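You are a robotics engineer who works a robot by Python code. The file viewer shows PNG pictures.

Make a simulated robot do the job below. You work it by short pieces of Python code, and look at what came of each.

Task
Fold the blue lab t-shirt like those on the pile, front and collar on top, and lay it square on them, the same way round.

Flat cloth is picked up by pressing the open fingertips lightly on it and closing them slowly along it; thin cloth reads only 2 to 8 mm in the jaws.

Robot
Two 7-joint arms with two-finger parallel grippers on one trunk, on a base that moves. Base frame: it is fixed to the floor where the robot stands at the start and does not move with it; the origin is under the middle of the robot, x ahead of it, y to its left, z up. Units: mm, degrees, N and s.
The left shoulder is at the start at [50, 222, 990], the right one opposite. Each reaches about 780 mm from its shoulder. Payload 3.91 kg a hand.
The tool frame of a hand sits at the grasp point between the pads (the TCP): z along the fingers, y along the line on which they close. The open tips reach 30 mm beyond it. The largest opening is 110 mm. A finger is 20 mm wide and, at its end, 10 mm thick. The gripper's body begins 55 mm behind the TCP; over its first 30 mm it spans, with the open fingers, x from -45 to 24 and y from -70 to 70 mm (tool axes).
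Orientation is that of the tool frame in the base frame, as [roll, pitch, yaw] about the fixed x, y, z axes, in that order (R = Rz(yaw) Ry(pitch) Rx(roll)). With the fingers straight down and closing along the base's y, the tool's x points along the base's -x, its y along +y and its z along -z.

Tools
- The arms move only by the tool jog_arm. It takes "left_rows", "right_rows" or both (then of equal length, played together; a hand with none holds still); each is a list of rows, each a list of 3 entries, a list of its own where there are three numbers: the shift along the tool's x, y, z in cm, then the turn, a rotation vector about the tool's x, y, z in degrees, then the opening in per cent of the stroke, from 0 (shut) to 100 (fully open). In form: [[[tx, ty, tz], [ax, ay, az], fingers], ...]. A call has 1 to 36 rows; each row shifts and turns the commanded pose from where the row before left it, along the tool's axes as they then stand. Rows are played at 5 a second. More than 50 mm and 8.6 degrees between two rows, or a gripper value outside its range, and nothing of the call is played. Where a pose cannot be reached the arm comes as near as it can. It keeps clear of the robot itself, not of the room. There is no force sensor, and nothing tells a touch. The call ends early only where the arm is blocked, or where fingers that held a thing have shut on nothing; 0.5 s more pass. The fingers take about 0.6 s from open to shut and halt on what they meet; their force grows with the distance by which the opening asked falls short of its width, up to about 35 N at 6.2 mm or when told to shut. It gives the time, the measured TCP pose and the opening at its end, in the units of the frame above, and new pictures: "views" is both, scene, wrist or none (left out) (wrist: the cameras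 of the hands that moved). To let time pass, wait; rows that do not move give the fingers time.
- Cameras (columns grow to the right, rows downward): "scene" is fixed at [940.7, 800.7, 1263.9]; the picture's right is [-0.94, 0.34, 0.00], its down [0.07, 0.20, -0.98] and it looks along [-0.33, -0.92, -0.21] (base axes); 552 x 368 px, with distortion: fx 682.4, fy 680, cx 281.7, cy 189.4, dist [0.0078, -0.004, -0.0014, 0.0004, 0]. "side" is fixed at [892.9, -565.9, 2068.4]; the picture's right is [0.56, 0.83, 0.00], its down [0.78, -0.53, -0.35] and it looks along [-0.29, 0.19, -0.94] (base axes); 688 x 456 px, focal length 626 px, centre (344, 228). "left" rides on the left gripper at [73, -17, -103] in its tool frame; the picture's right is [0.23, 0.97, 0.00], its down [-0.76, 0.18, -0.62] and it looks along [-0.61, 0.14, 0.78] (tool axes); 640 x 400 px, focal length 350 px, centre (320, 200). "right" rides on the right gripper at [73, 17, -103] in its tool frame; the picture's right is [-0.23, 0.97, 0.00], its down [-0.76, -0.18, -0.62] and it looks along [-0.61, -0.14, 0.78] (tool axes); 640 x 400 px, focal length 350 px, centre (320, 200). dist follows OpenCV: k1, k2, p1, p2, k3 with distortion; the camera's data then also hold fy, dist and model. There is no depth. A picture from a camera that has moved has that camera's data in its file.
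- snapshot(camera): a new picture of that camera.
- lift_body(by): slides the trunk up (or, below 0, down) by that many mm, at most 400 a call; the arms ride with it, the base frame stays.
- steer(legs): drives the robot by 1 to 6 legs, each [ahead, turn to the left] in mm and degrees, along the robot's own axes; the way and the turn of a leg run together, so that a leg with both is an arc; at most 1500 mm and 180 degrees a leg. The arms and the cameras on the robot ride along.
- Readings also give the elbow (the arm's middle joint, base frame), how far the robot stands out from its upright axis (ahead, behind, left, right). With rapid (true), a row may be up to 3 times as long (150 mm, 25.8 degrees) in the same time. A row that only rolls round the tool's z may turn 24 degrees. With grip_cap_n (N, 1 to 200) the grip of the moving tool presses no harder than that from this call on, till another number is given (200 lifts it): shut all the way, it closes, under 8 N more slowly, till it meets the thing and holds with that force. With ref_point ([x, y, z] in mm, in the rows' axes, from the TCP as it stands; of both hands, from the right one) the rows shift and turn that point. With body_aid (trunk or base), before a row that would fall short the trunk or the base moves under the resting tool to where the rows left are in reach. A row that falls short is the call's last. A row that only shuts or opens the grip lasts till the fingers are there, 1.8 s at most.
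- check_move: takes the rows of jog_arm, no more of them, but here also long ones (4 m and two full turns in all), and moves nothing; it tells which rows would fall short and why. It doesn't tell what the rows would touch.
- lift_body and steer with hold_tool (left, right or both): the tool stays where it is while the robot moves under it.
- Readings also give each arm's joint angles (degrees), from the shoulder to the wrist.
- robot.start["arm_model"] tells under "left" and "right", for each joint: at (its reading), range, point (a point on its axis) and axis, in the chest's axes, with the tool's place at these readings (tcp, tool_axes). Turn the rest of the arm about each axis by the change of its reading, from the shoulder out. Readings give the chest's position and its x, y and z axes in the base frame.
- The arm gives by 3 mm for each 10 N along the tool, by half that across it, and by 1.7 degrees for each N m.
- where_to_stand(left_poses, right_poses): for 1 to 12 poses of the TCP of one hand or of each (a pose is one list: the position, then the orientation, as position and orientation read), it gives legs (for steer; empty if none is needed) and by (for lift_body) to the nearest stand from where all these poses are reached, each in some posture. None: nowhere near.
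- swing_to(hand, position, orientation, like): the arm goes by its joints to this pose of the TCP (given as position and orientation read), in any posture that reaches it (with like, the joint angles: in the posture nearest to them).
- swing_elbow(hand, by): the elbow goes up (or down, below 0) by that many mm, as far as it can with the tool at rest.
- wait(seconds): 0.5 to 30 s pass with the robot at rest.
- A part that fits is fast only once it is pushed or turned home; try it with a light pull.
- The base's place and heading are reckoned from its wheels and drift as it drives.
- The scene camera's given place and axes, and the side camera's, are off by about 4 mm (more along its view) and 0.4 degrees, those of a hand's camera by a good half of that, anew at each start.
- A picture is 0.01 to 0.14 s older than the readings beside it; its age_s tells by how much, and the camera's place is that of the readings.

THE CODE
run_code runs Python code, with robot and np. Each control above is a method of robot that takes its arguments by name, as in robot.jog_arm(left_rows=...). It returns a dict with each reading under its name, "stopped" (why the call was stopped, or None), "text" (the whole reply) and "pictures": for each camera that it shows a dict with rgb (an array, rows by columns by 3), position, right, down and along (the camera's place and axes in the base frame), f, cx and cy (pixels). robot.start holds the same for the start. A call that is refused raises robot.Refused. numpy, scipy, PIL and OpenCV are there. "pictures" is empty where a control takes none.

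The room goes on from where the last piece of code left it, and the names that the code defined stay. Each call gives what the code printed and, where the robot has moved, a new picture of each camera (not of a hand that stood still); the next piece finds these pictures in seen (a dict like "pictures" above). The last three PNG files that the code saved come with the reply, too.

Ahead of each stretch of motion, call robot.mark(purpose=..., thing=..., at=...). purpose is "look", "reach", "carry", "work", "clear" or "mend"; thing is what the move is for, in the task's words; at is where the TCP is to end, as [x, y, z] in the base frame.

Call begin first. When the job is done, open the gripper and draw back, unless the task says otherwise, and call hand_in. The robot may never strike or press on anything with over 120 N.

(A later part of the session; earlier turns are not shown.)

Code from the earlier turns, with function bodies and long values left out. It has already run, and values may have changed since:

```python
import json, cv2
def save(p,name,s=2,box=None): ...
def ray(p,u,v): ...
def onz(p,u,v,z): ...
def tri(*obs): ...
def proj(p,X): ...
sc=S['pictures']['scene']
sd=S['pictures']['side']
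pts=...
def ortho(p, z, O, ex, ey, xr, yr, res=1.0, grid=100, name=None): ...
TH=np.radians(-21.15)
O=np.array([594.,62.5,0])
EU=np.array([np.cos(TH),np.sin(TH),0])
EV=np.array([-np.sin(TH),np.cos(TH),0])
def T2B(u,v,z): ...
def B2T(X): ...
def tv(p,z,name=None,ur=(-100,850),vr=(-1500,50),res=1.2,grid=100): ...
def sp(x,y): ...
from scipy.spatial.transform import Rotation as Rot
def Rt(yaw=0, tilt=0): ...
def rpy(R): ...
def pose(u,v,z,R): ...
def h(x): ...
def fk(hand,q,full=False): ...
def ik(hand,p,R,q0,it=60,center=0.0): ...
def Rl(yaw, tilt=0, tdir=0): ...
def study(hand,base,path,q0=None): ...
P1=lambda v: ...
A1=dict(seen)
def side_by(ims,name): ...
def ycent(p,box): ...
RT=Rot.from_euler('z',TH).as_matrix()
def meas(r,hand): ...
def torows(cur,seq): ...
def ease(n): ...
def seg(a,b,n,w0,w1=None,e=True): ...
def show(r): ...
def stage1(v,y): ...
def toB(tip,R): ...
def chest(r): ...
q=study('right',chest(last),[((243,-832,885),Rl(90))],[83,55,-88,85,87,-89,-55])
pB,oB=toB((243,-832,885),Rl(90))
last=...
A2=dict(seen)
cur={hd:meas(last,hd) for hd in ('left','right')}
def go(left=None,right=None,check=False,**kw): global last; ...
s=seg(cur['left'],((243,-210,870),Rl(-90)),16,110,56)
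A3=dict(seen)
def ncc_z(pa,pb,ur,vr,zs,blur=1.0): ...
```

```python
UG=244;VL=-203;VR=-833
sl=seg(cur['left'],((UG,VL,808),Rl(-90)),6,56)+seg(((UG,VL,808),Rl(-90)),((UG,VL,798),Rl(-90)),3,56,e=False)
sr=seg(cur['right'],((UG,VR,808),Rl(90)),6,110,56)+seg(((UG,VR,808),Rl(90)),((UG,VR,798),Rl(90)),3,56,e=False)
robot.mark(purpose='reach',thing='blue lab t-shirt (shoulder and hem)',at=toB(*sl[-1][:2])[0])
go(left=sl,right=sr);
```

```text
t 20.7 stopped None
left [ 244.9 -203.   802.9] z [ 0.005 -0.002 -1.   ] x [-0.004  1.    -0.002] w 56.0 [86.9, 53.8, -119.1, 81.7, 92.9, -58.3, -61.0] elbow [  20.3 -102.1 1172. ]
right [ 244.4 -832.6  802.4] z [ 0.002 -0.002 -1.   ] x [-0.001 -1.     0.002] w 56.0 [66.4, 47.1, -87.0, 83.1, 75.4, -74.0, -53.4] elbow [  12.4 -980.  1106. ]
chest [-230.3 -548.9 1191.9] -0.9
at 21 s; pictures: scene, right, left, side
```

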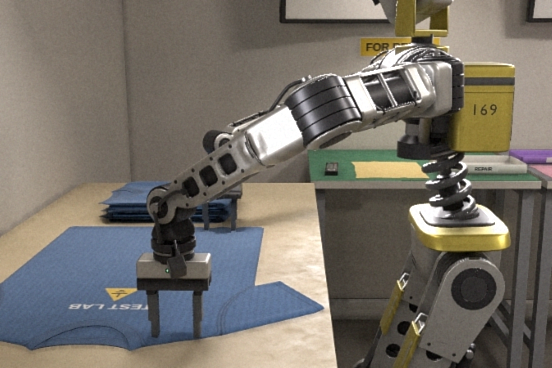

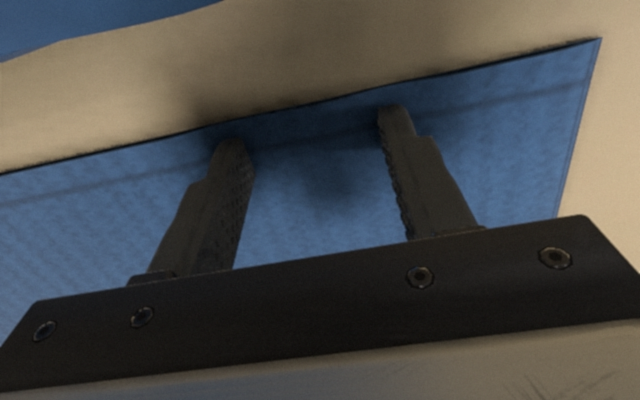

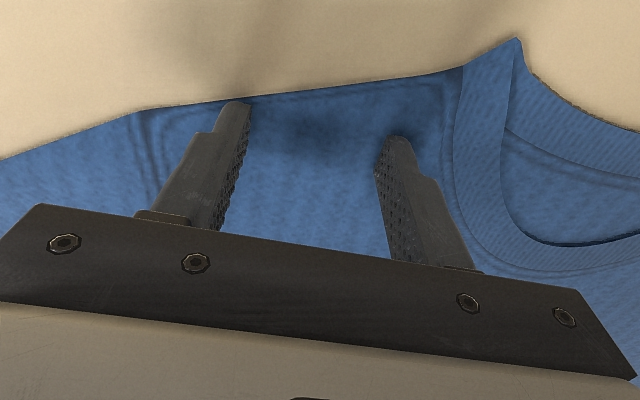

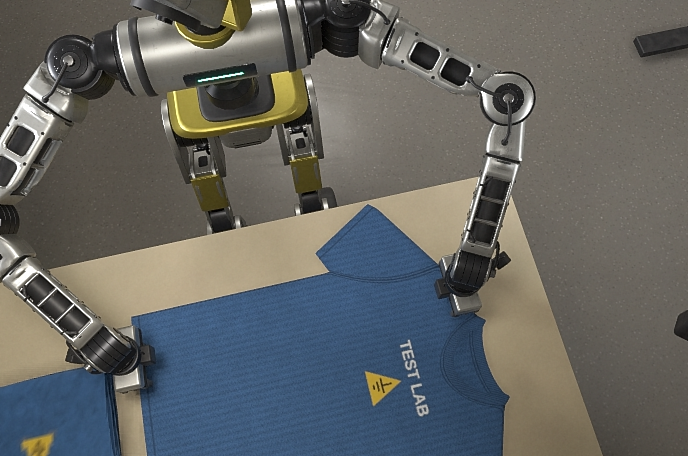

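```python
ws=[52,47,42,37,32,27,22,17,12.5,0,0]
sl=[((UG,VL,799),Rl(-90),w) for w in ws]; sr=[((UG,VR,799),Rl(90),w) for w in ws]
go(left=sl,right=sr);
```

```text
t 29.2 stopped None
left [ 245.8 -203.5  803.1] z [ 0.007 -0.005 -1.   ] x [-0.001  1.    -0.005] w 4.8 [86.8, 53.9, -118.7, 81.7, 93.0, -58.3, -61.4] elbow [  18.9 -101.5 1171. ]
right [ 245.  -832.2  802.5] z [ 0.009 -0.004 -1.   ] x [-0.004 -1.     0.003] w 4.2 [66.4, 47.2, -87.0, 83.5, 75.0, -73.9, -52.9] elbow [  11.9 -981.3 1106. ]
chest [-229.6 -548.9 1191.6] -0.9
at 29 s; pictures: scene, right, left, side
```

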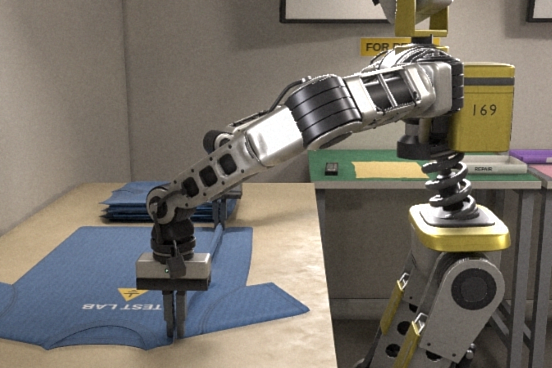

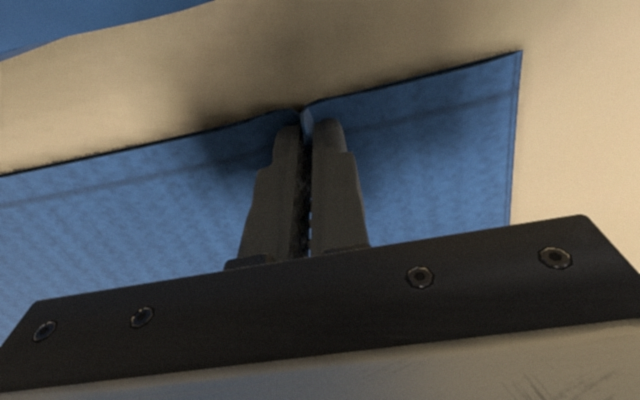

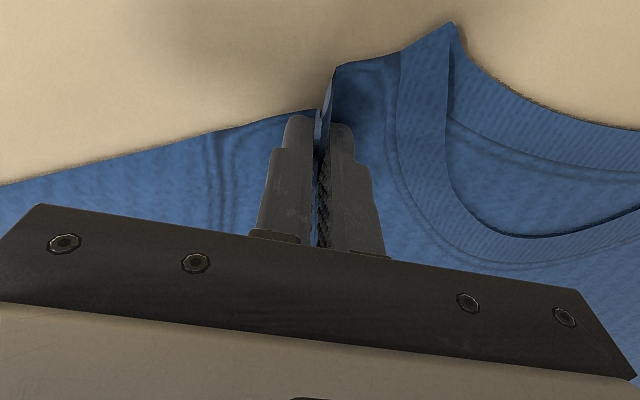

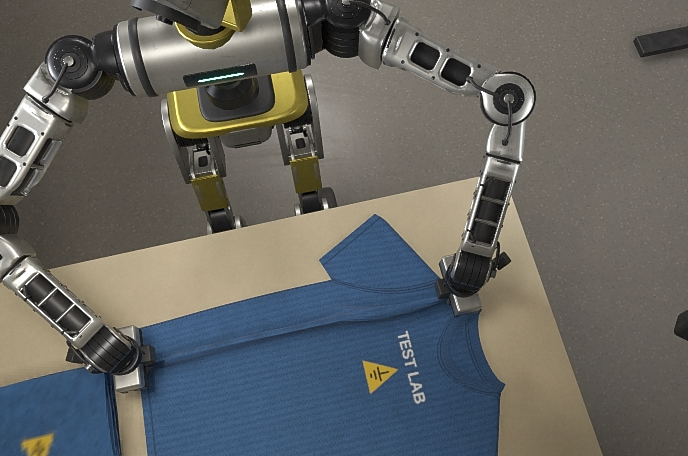

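```python
def both(path,n_list,vl=VL,vr=VR,w=0,e=True):
    # path: list of (u,z,tilt)
    out={}
    for hd,v,y in (('left',vl,-90),('right',vr,90)):
        a=cur[hd]; s=[]
        for (u,z,t),n in zip(path,n_list):
            b=((u,v,z),Rl(y,t)); s+=seg(a,b,n,w,e=e); a=b
        out[hd]=s
    return out
robot.mark(purpose='work',thing='blue lab t-shirt (lift along the fold line)',at=toB((130,VL,1330),Rl(-90,45))[0])
go(**both([(228,960,12)],[9],VL+2,VR-2));
save(seen['right'],'r.png',2); save(seen['scene'],'s.png',3,(0,100,360,368))
```

```text
t 31.4 stopped None
left [ 227.8 -201.3  960.7] z [ 0.208  0.002 -0.978] x [0.001 1.    0.002] w 4.4 [107.7, 72.0, -113.7, 107.7, 85.7, -72.3, -53.0] elbow [ -62.3  -52.5 1215. ]
right [ 227.6 -834.8  960.5] z [ 0.208 -0.    -0.978] x [-0.001 -1.     0.   ] w 4.0 [79.9, 61.8, -80.2, 109.5, 77.1, -84.0, -43.6] elbow [  -32.1 -1028.4  1165. ]
chest [-228.6 -549.  1189.8] -0.9
at 32 s; pictures: scene, right, left, side, r.png, s.png
```

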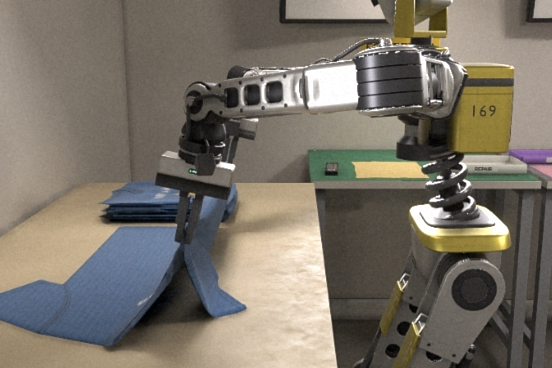

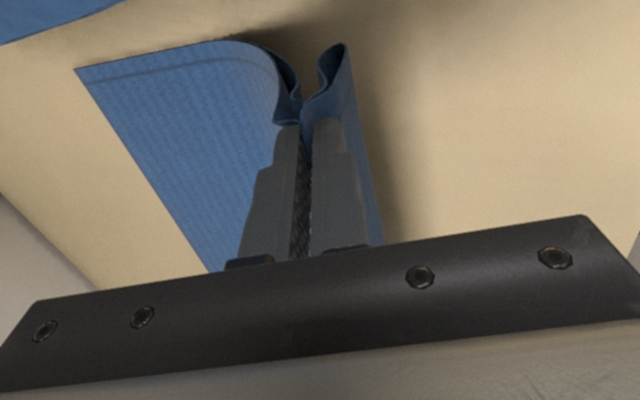

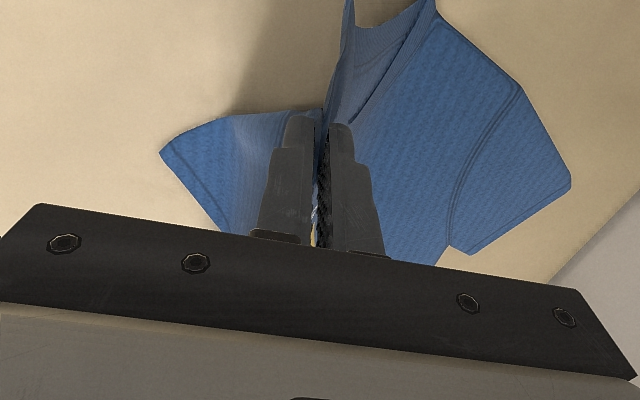

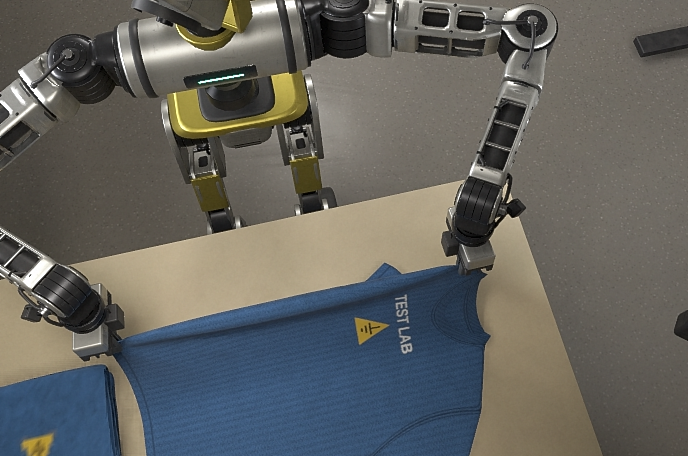

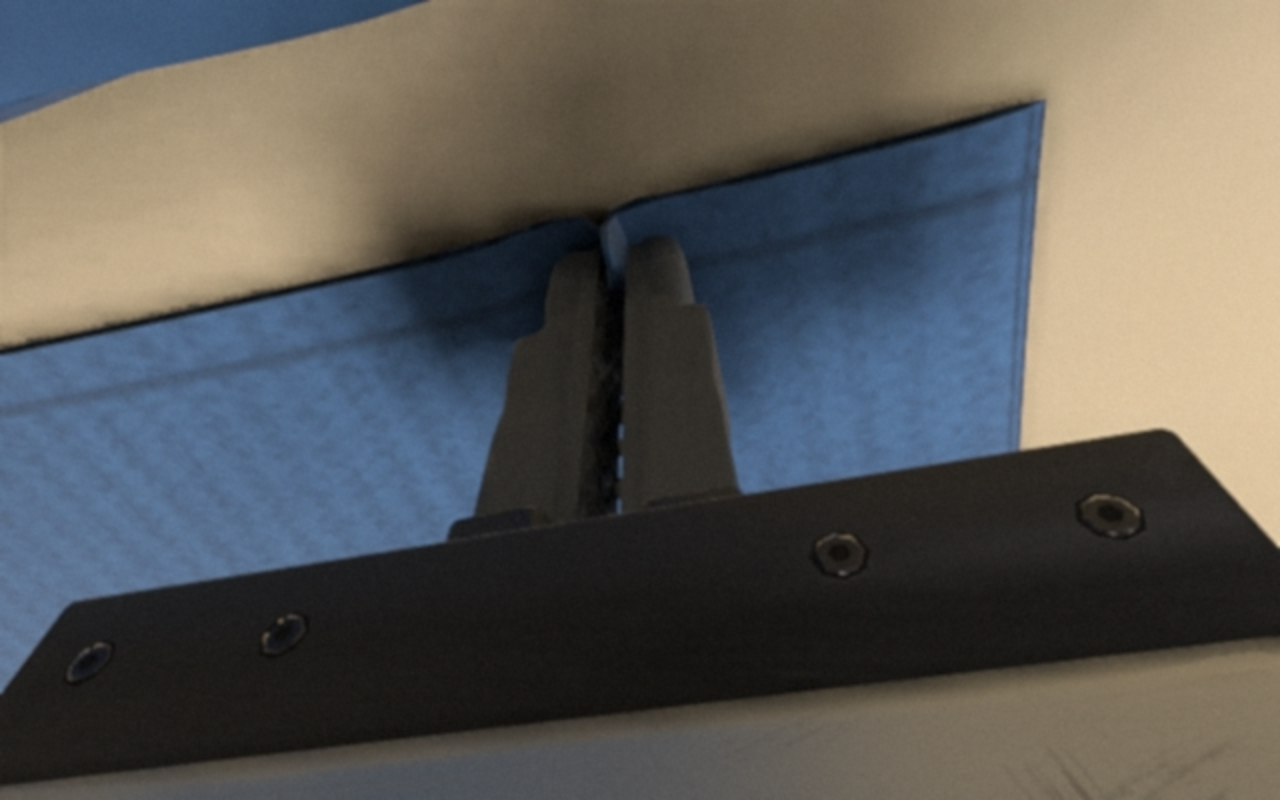

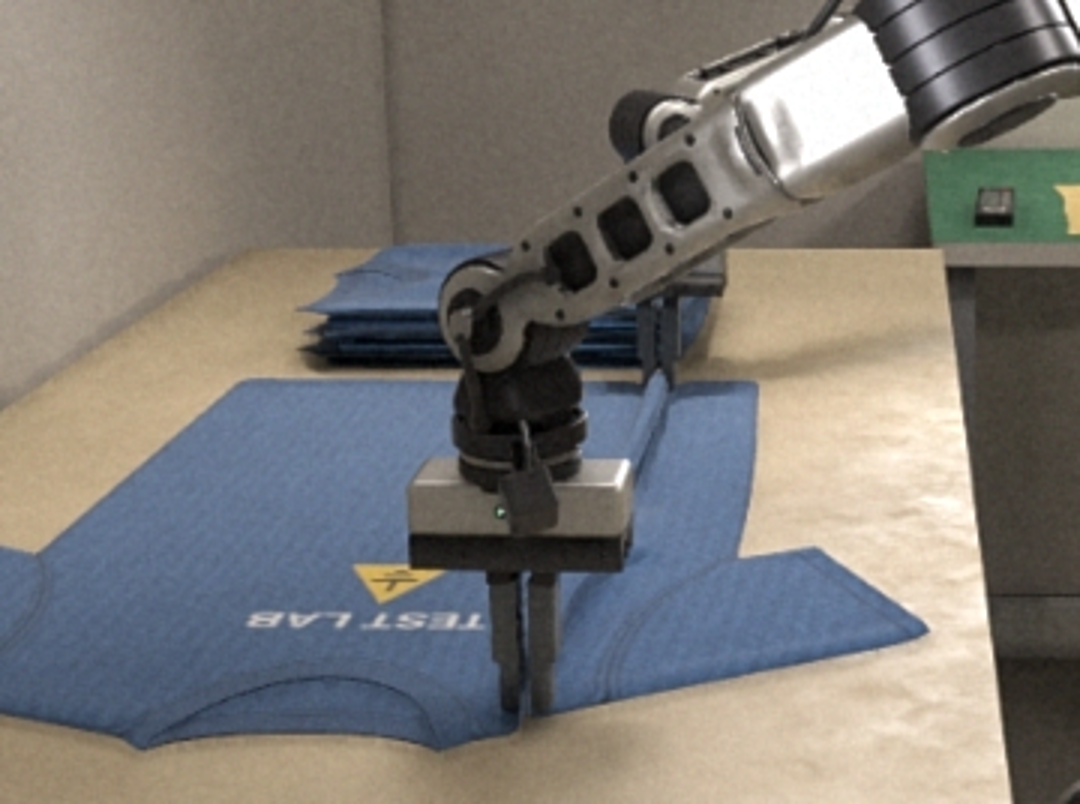

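```python
save(seen['right'],'r.png',6,(200,10,400,170)); save(seen['scene'],'s.png',4,(0,150,300,368))
```

```text
at 32 s; pictures: r.png, s.png
```

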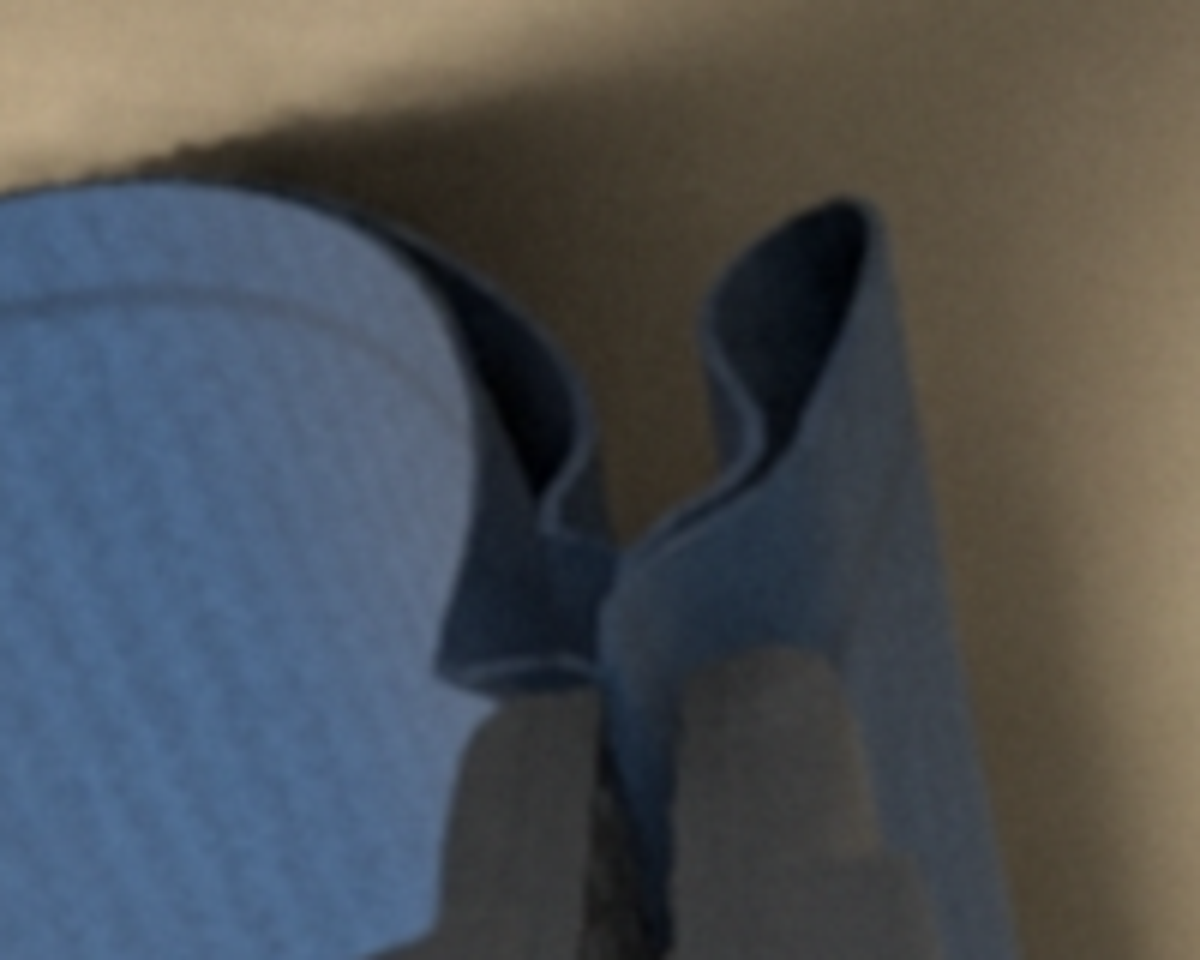

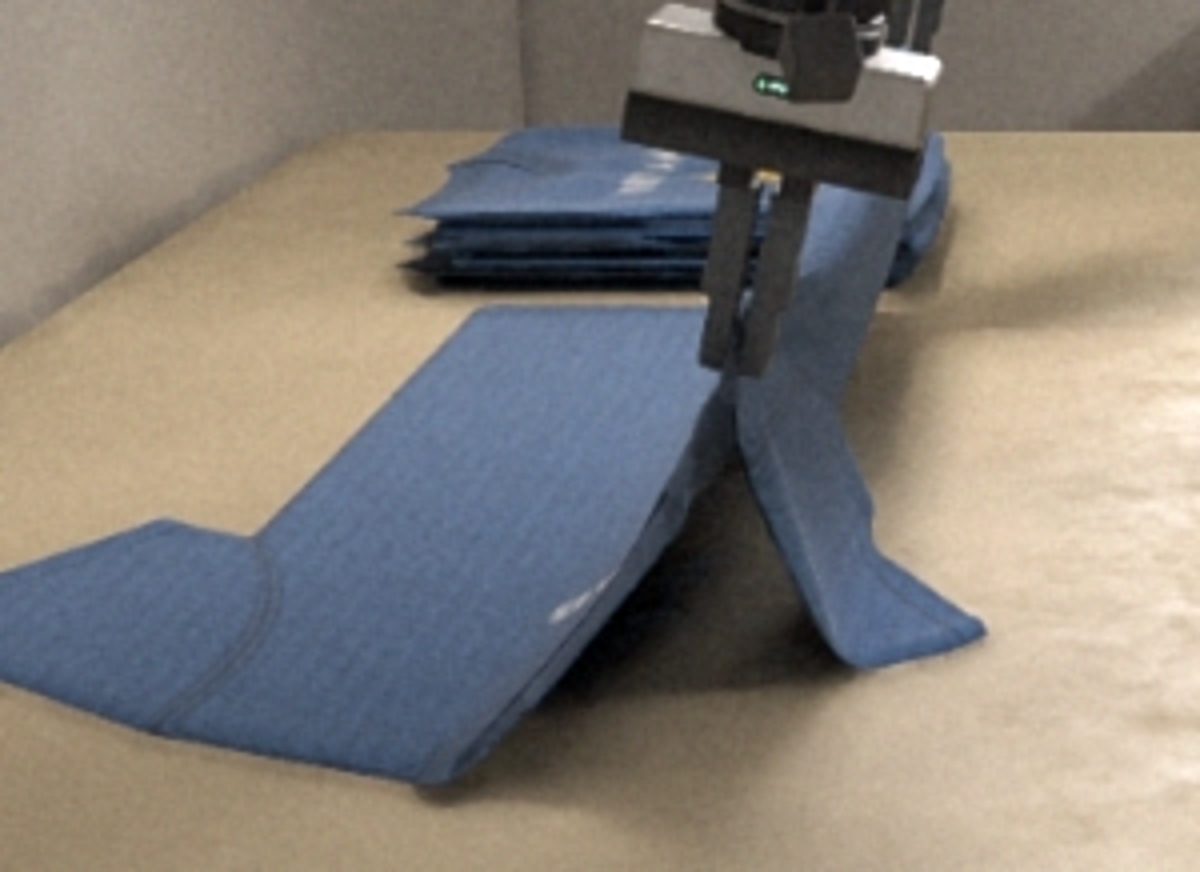

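```python
VL2,VR2=VL+2,VR-2
m=both([(115,1322,48)],[20],VL2,VR2)
go(**m,check=True)
go(**m);
```

```text
every row is in reach
t 36.4 stopped None
left [ 114.8 -201.2 1321.8] z [ 0.74   0.002 -0.673] x [-0.003  1.     0.   ] w 4.4 [147.3, 80.9, -80.4, 119.1, 100.1, -106.4, -49.5] elbow [-135.4  -37.9 1248. ]
right [ 115.2 -835.  1322.2] z [ 0.74   0.003 -0.673] x [ 0.004 -1.     0.   ] w 3.8 [124.6, 67.4, -56.2, 122.4, 98.3, -110.1, -35.9] elbow [  -88.7 -1042.8  1273. ]
chest [-228.6 -549.1 1190.6] -0.9
at 36 s; pictures: scene, right, left, side
```

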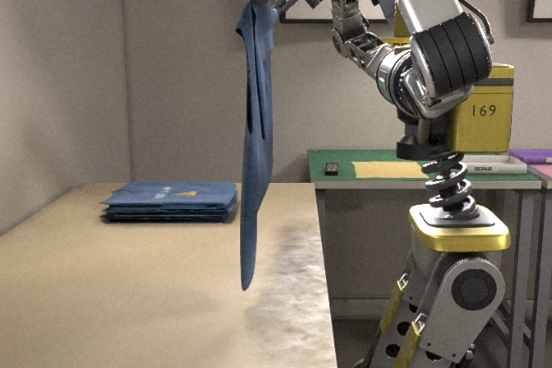

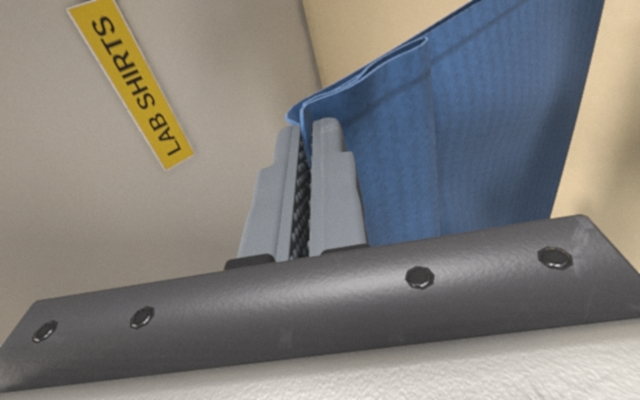

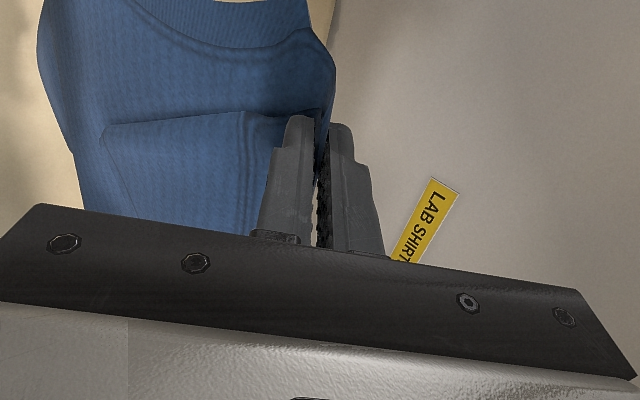

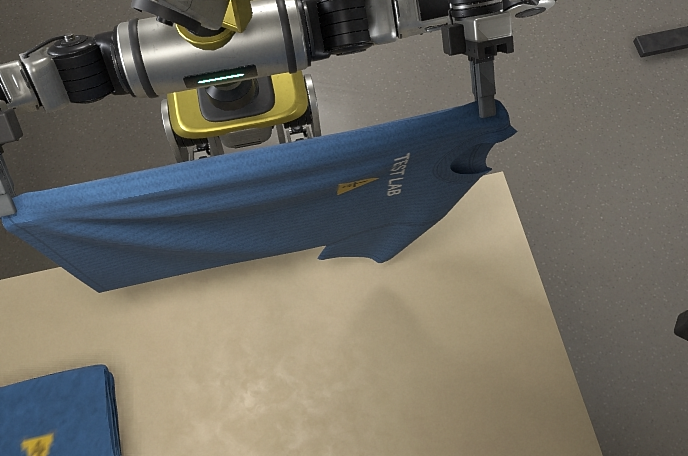

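```python
from scipy.optimize import least_squares
A4=dict(seen)
known={'collar near':(302,-146),'shoulder':(169.5,-206),'tri apex':(383,-345),'tri1':(348.5,-410),'tri2':(416.5,-410),'hem near':(135,-851),'armpit':(135,-435),'collar far':(460,-146)}
def fixcam(p,x):
    q=dict(p); Rr=Rot.from_rotvec(np.radians(x[3:])).as_matrix()
    q['position']=np.array(p['position'])+x[:3]
    for k in ('right','down','along'): q[k]=Rr@np.array(p[k])
    return q
def calib(p,obs):
    def f(x):
        q=fixcam(p,x); return np.r_[np.concatenate([(proj(q,T2B(*X))-uv)/1.0 for X,uv in obs]),x[:3]/8,x[3:]/0.5]
    s=least_squares(f,np.zeros(6)); print(s.x.round(2),s.fun.round(1)); return s.x
obs_sc=[((*known[k],803),np.array(pts[k][0])/2.5) for k in known if k!='tri apex']+[((631,-851,803),np.array([175,567])/2.5)]
obs_sd=[((*known[k],803),np.array(pts[k][1])/2) for k in known]+[((114.8,-201.2,1321.8),np.array([487,117.]))]
XSC=calib(sc,obs_sc); XSD=calib(sd,obs_sd)
def FS(d): return fixcam(d['scene'],XSC),fixcam(d['side'],XSD)
c,d=FS(A4)
X,e=tri((c,245,291),(d,381,263));print('tip',B2T(X),e)
X,e=tri((c,258,207),(d,99,292));print('hem far',B2T(X),e)
save(A4['scene'],'s.png',3,(170,0,350,320)); save(A4['side'],'d.png',2,(0,60,600,330))
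```

```text
[-5.68  3.36  3.61  0.22 -0.1   0.11] [-0.2 -0.7  1.7  0.5  0.1  1.   0.6  1.1  0.3 -0.2 -1.4 -0.3 -0.7 -0.9
 -0.5 -0.2 -0.7  0.4  0.5  0.4 -0.2  0.2]
[-9.28 -5.22  1.23 -0.05  0.01  0.28] [-0.3 -0.6 -0.2 -1.  -0.1 -0.1  0.3  0.9 -0.1  0.   0.3 -0.7  0.2  1.2
  0.1  0.7 -0.4 -0.3 -1.2 -0.7  0.2 -0.1  0.   0.6]
tip [ 143.9 -329.3  831.1] [0.9, 0.9]
hem far [ 122.  -883.8  861.9] [31.9, 31.9]
at 36 s; pictures: s.png, d.png
```

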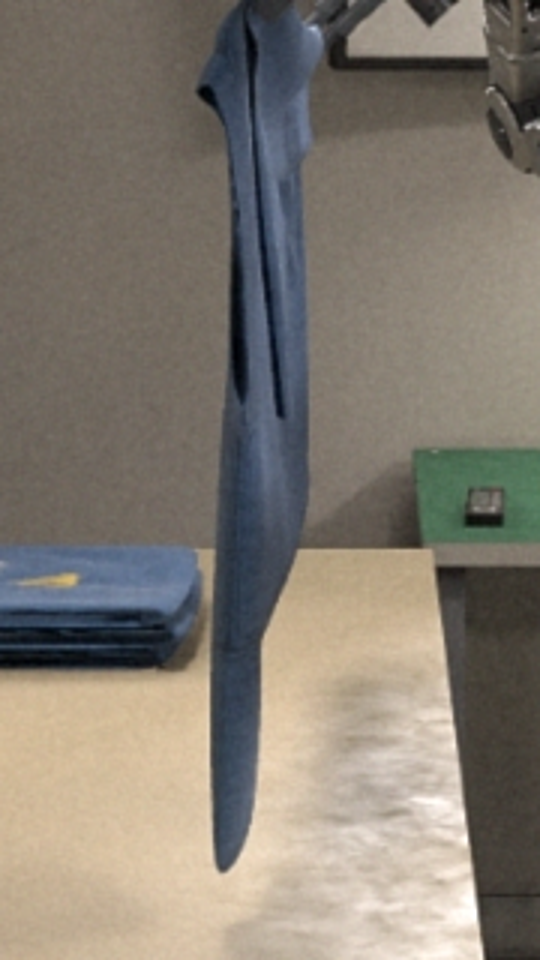

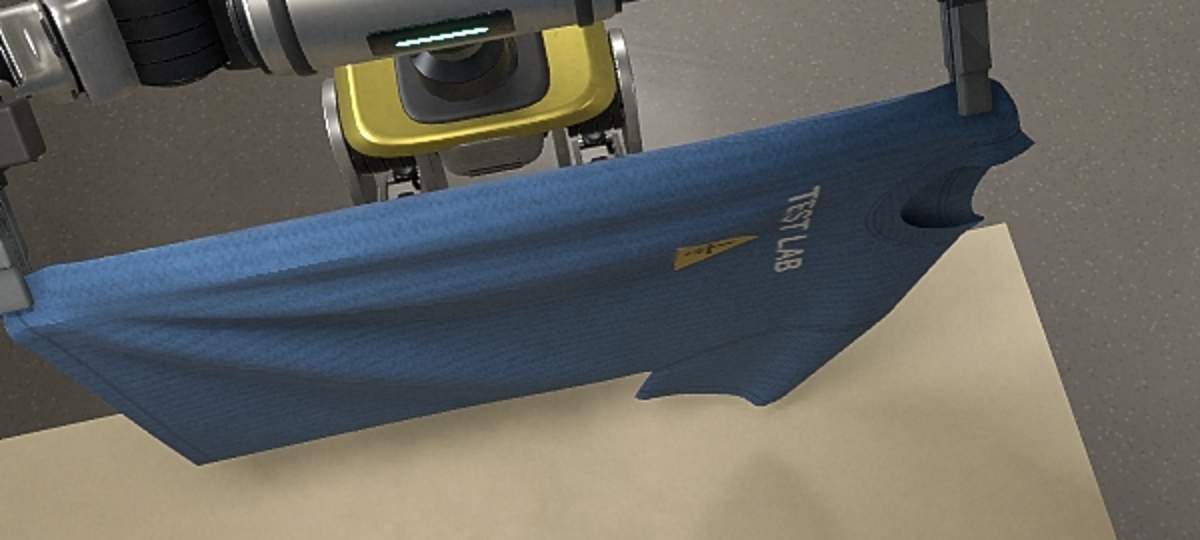

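```python
from scipy.interpolate import PchipInterpolator
def curve(pts,n,vl,vr,w=0,yl=-90,yr=90):
    P=np.array(pts,float); s=np.r_[0,np.cumsum(np.hypot(*np.diff(P[:,:2],axis=0).T))]; f=PchipInterpolator(s/s[-1],P); Q=f(ease(n))
    return {'left':[((u,vl,z),Rl(yl,t),w) for u,z,t in Q],'right':[((u,vr,z),Rl(yr,t),w) for u,z,t in Q]}
m=curve([(115,1322,48),(145,1290,48),(215,1235,46),(300,1160,43),(420,1056,40)],22,VL2,VR2)
go(**m,check=True)
robot.mark(purpose='work',thing='blue lab t-shirt (fold the far side under)',at=toB(*m['left'][-1][:2])[0])
go(**m);
```

```text
every row is in reach
t 41.9 stopped None
left [ 420.4 -201.3 1056.5] z [ 0.643  0.    -0.766] x [-0.004  1.    -0.003] w 4.4 [105.1, 55.6, -106.2, 80.9, 78.8, -52.4, -57.3] elbow [   9.5  -96.6 1233. ]
right [ 420.3 -834.  1056.6] z [ 0.645  0.004 -0.764] x [ 0.004 -1.    -0.002] w 3.8 [86.7, 46.4, -78.4, 82.4, 63.2, -65.7, -52.6] elbow [  32.3 -978.8 1182. ]
chest [-228.5 -548.9 1190.5] -0.9
at 42 s; pictures: scene, right, left, side
```

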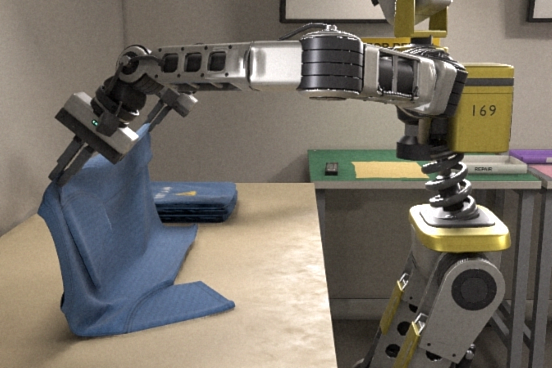

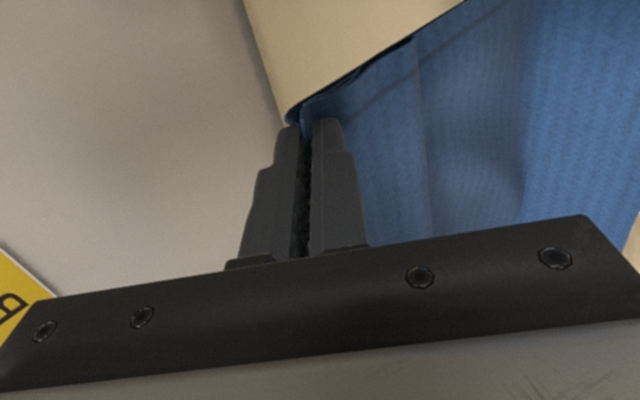

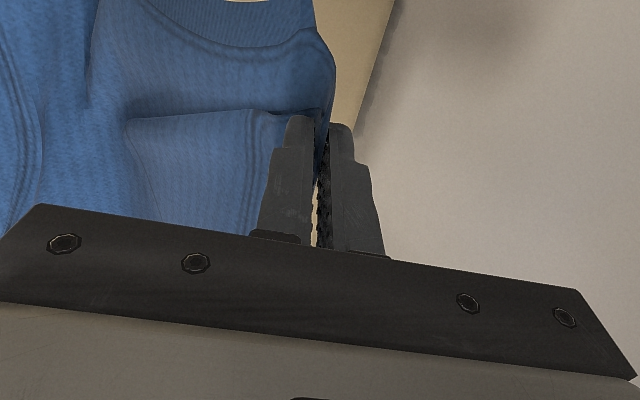

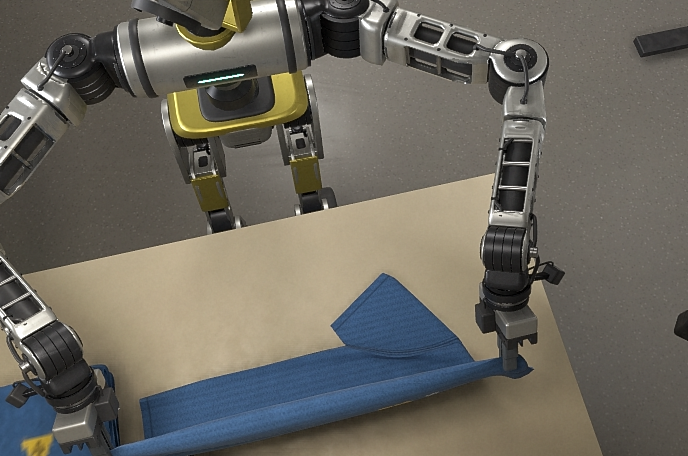

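```python
A5=dict(seen); c,d=FS(A5)
tv(d,804,'o1.png',(50,550),(-950,-80),0.7,50)
save(A5['scene'],'s.png',4,(20,100,260,350))
for k,uv in {'tip':(384,273),'low':(331,326),'pit':(345,346),'hem':(140,399),'mid':(240,371)}.items(): print(k,B2T(onz(d,*uv,804)))
```

```text
tip [ 159.8 -324.8  804. ]
low [ 244.7 -457.2  804. ]
pit [ 290.6 -438.3  804. ]
hem [ 303.  -852.5  804. ]
mid [ 292.9 -652.7  804. ]
at 42 s; pictures: o1.png, s.png
```

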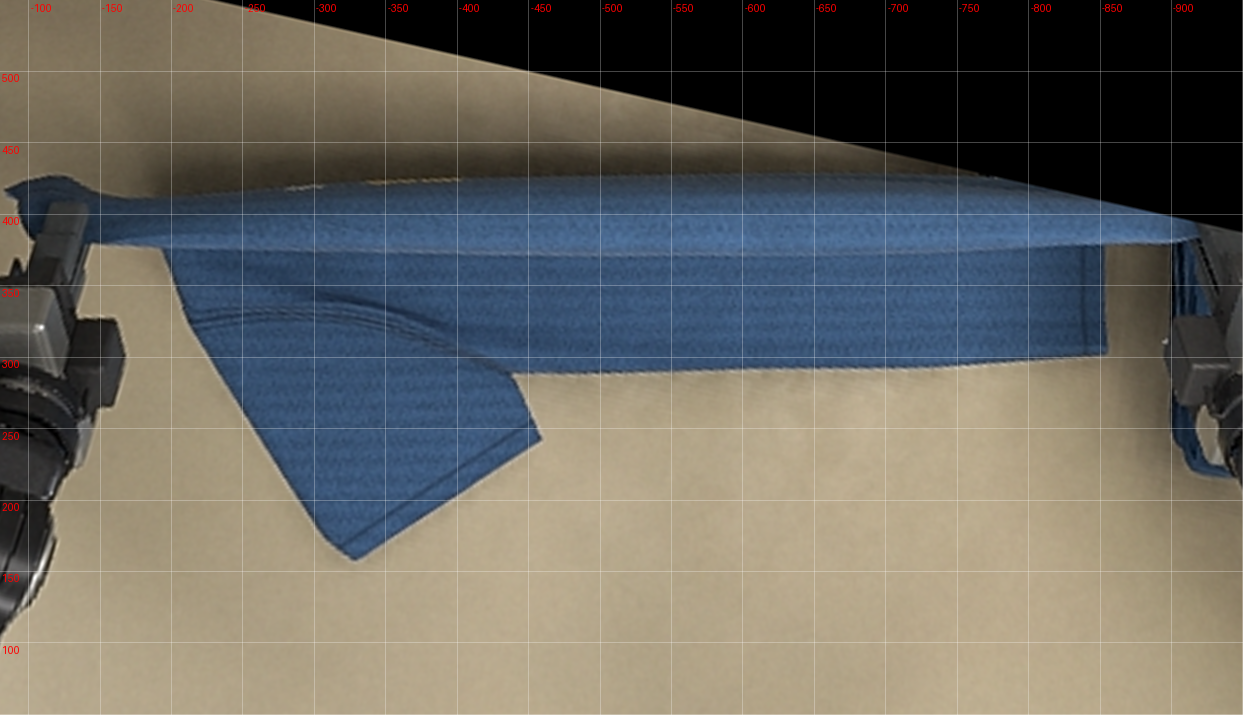

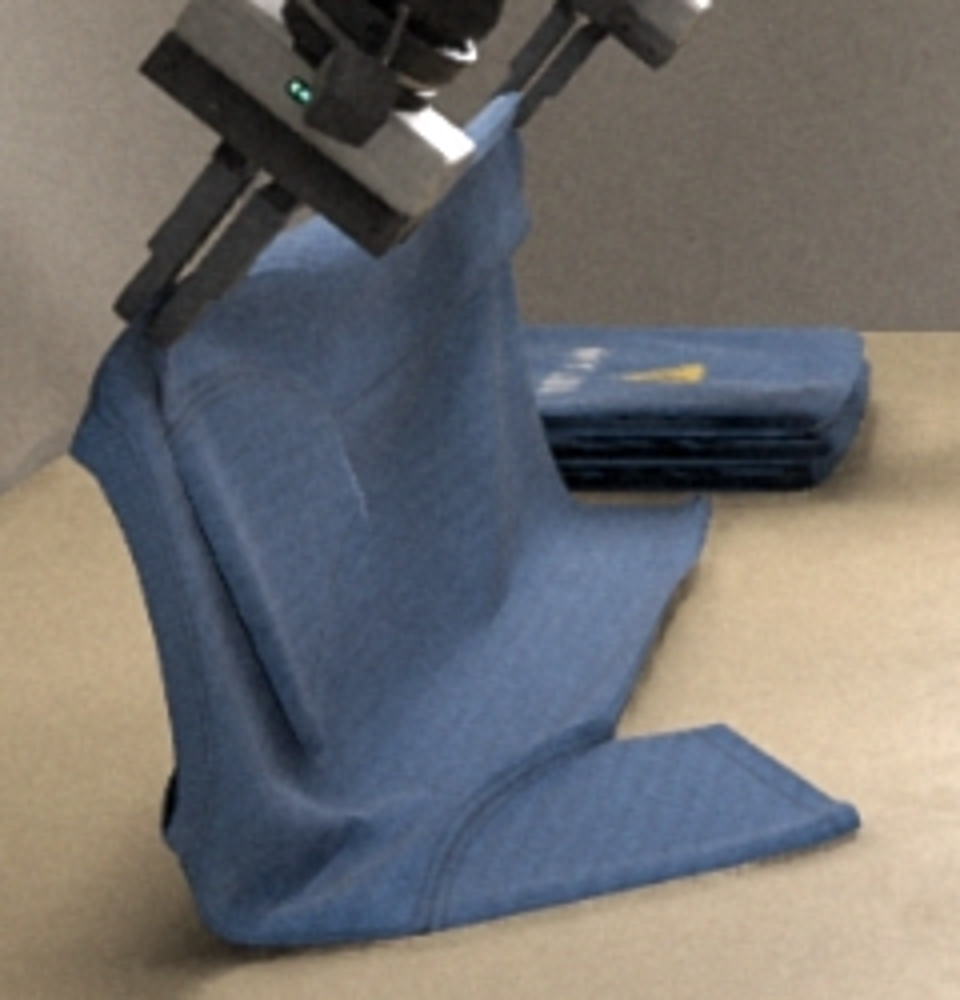

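```python
def onv(p,u_,v_,vv):
    o,dd=ray(p,u_,v_); t=(vv-(o-O)@EV)/(dd@EV); return B2T(o+t*dd)
print('near sleeve tip',onv(c,98.8,287.5,-325))
m=curve([(420,1056,40),(392,1046,40),(362,1018,41),(255,918,43),(156,826,45)],20,VL2,VR2)
for i,(p,R,w) in enumerate(m['right']): p=list(p); p[0]+=6*(i+1)/20; m['right'][i]=(p,R,w)
go(**m,check=True)
robot.mark(purpose='work',thing='blue lab t-shirt (lay the body over the flaps)',at=toB(*m['left'][-1][:2])[0])
go(**m);
```

```text
near sleeve tip [ 402.9 -325.   837.4]
every row is in reach
t 47.2 stopped None
left [ 155.9 -201.6  826.1] z [ 0.706  0.001 -0.708] x [-0.001  1.     0.   ] w 4.4 [72.0, 86.8, -123.3, 126.5, -9.4, -40.7, 9.9] elbow [-139.8  -32.1 1169. ]
right [ 162.5 -834.3  826.6] z [ 0.706  0.001 -0.708] x [ 0.004 -1.     0.003] w 3.8 [45.6, 74.4, -93.1, 129.0, -2.8, -53.8, 1.3] elbow [ -119.5 -1054.7  1120. ]
chest [-228.5 -548.9 1189.8] -0.9
at 47 s; pictures: scene, right, left, side
```

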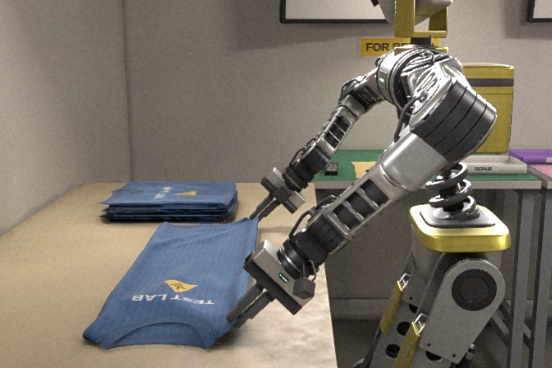

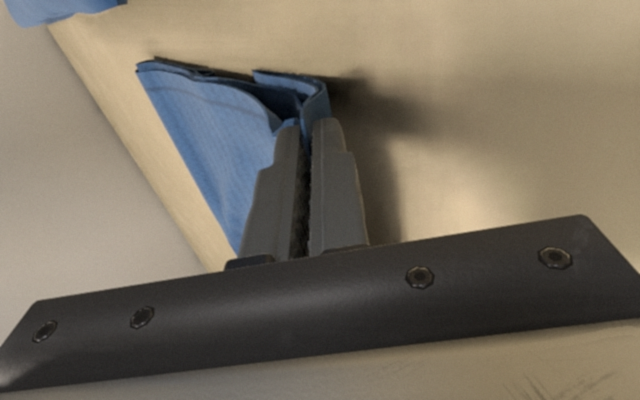

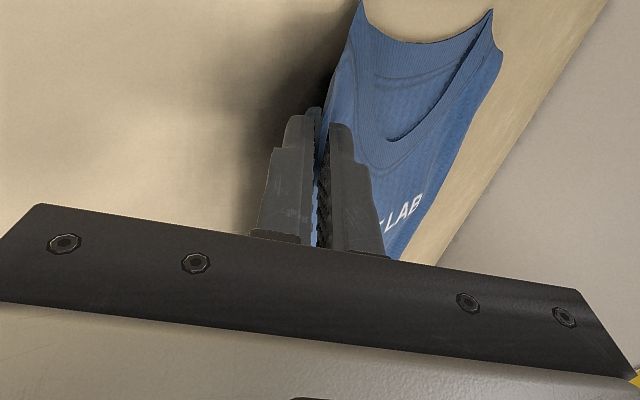

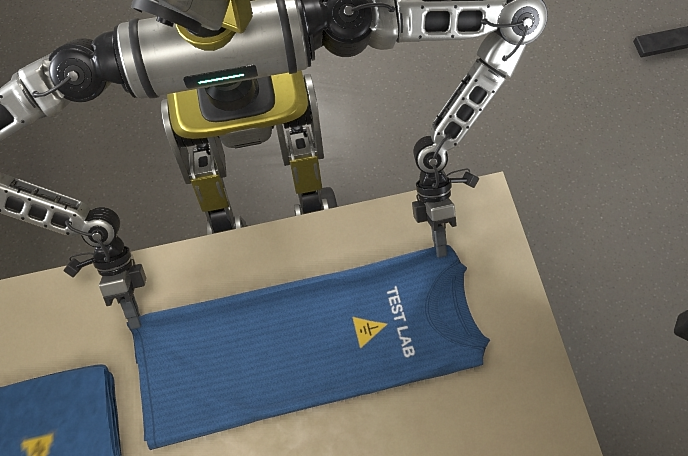

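```python
A6=dict(seen); c,d=FS(A6)
tv(d,812,'o1.png',(50,500),(-950,-80),0.7,50)
save(A6['scene'],'s.png',5,(60,200,290,368)); save(A6['right'],'r.png',4,(100,20,400,220))
```

```text
at 47 s; pictures: o1.png, s.png, r.png
```

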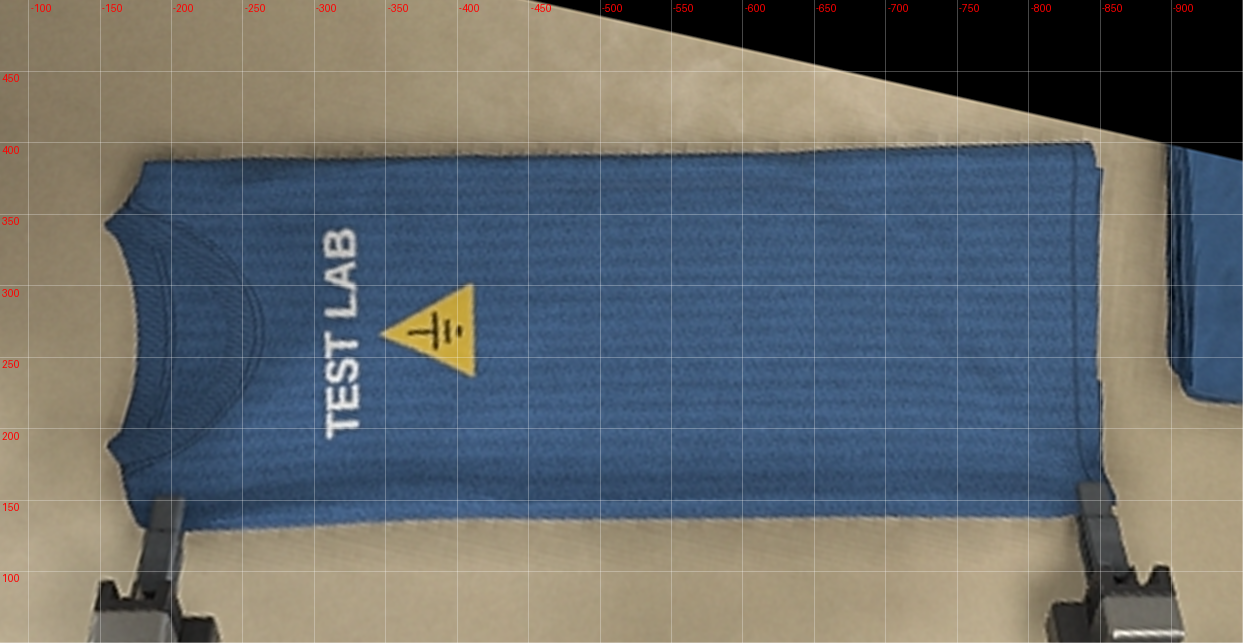

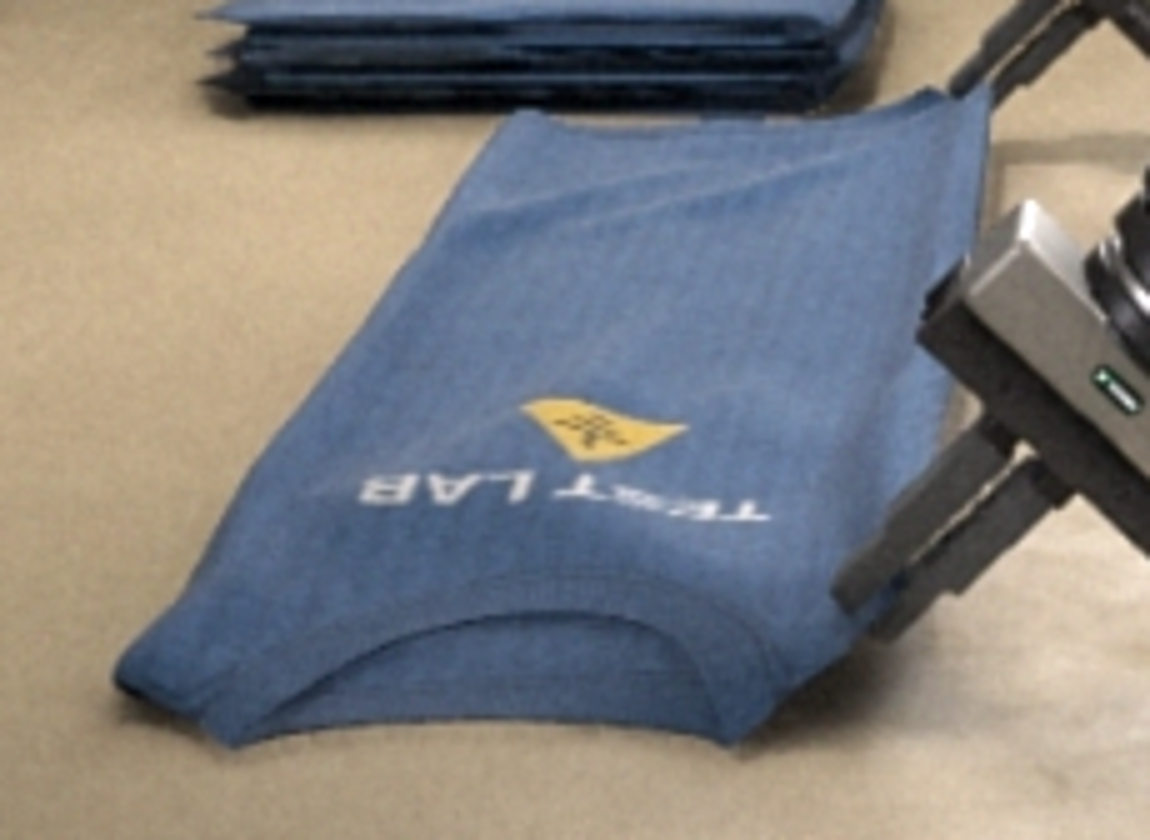

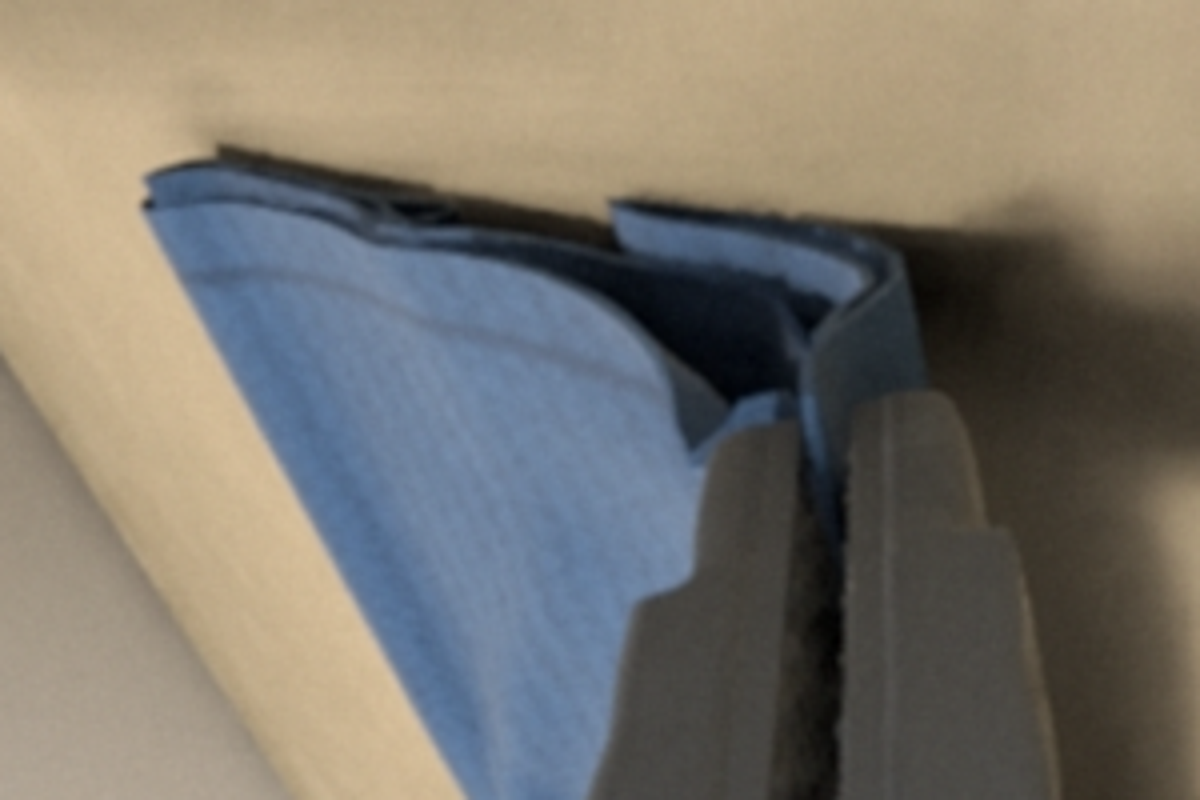

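```python
sl=seg(cur['left'],((134,VL2,815),Rl(-90,48)),5,0); sr=seg(cur['right'],((141,VR2,815),Rl(90,48)),5,0)
robot.mark(purpose='work',thing='blue lab t-shirt (set the near fold down)',at=toB(*sl[-1][:2])[0])
go(left=sl,right=sr)
c,d=FS(last['pictures']) if last['pictures'] else (None,None)
d=fixcam(robot.snapshot(camera='side')['pictures']['side'],XSD)
tv(d,812,'o1.png',(50,500),(-950,-80),0.7,50);
```

```text
t 48.6 stopped None
left [ 135.3 -201.4  815.5] z [ 0.742 -0.001 -0.67 ] x [0.001 1.    0.   ] w 4.4 [67.1, 86.9, -125.8, 126.8, -24.4, -43.4, 21.1] elbow [-143.   -32.3 1167. ]
right [ 141.1 -834.7  815.6] z [ 0.74   0.003 -0.673] x [ 0.004 -1.     0.   ] w 3.8 [43.3, 75.1, -98.4, 129.7, -15.3, -54.9, 10.0] elbow [ -125.5 -1055.9  1118. ]
chest [-228.6 -548.8 1189.9] -0.9
at 49 s; pictures: scene, right, left, side, o1.png
```

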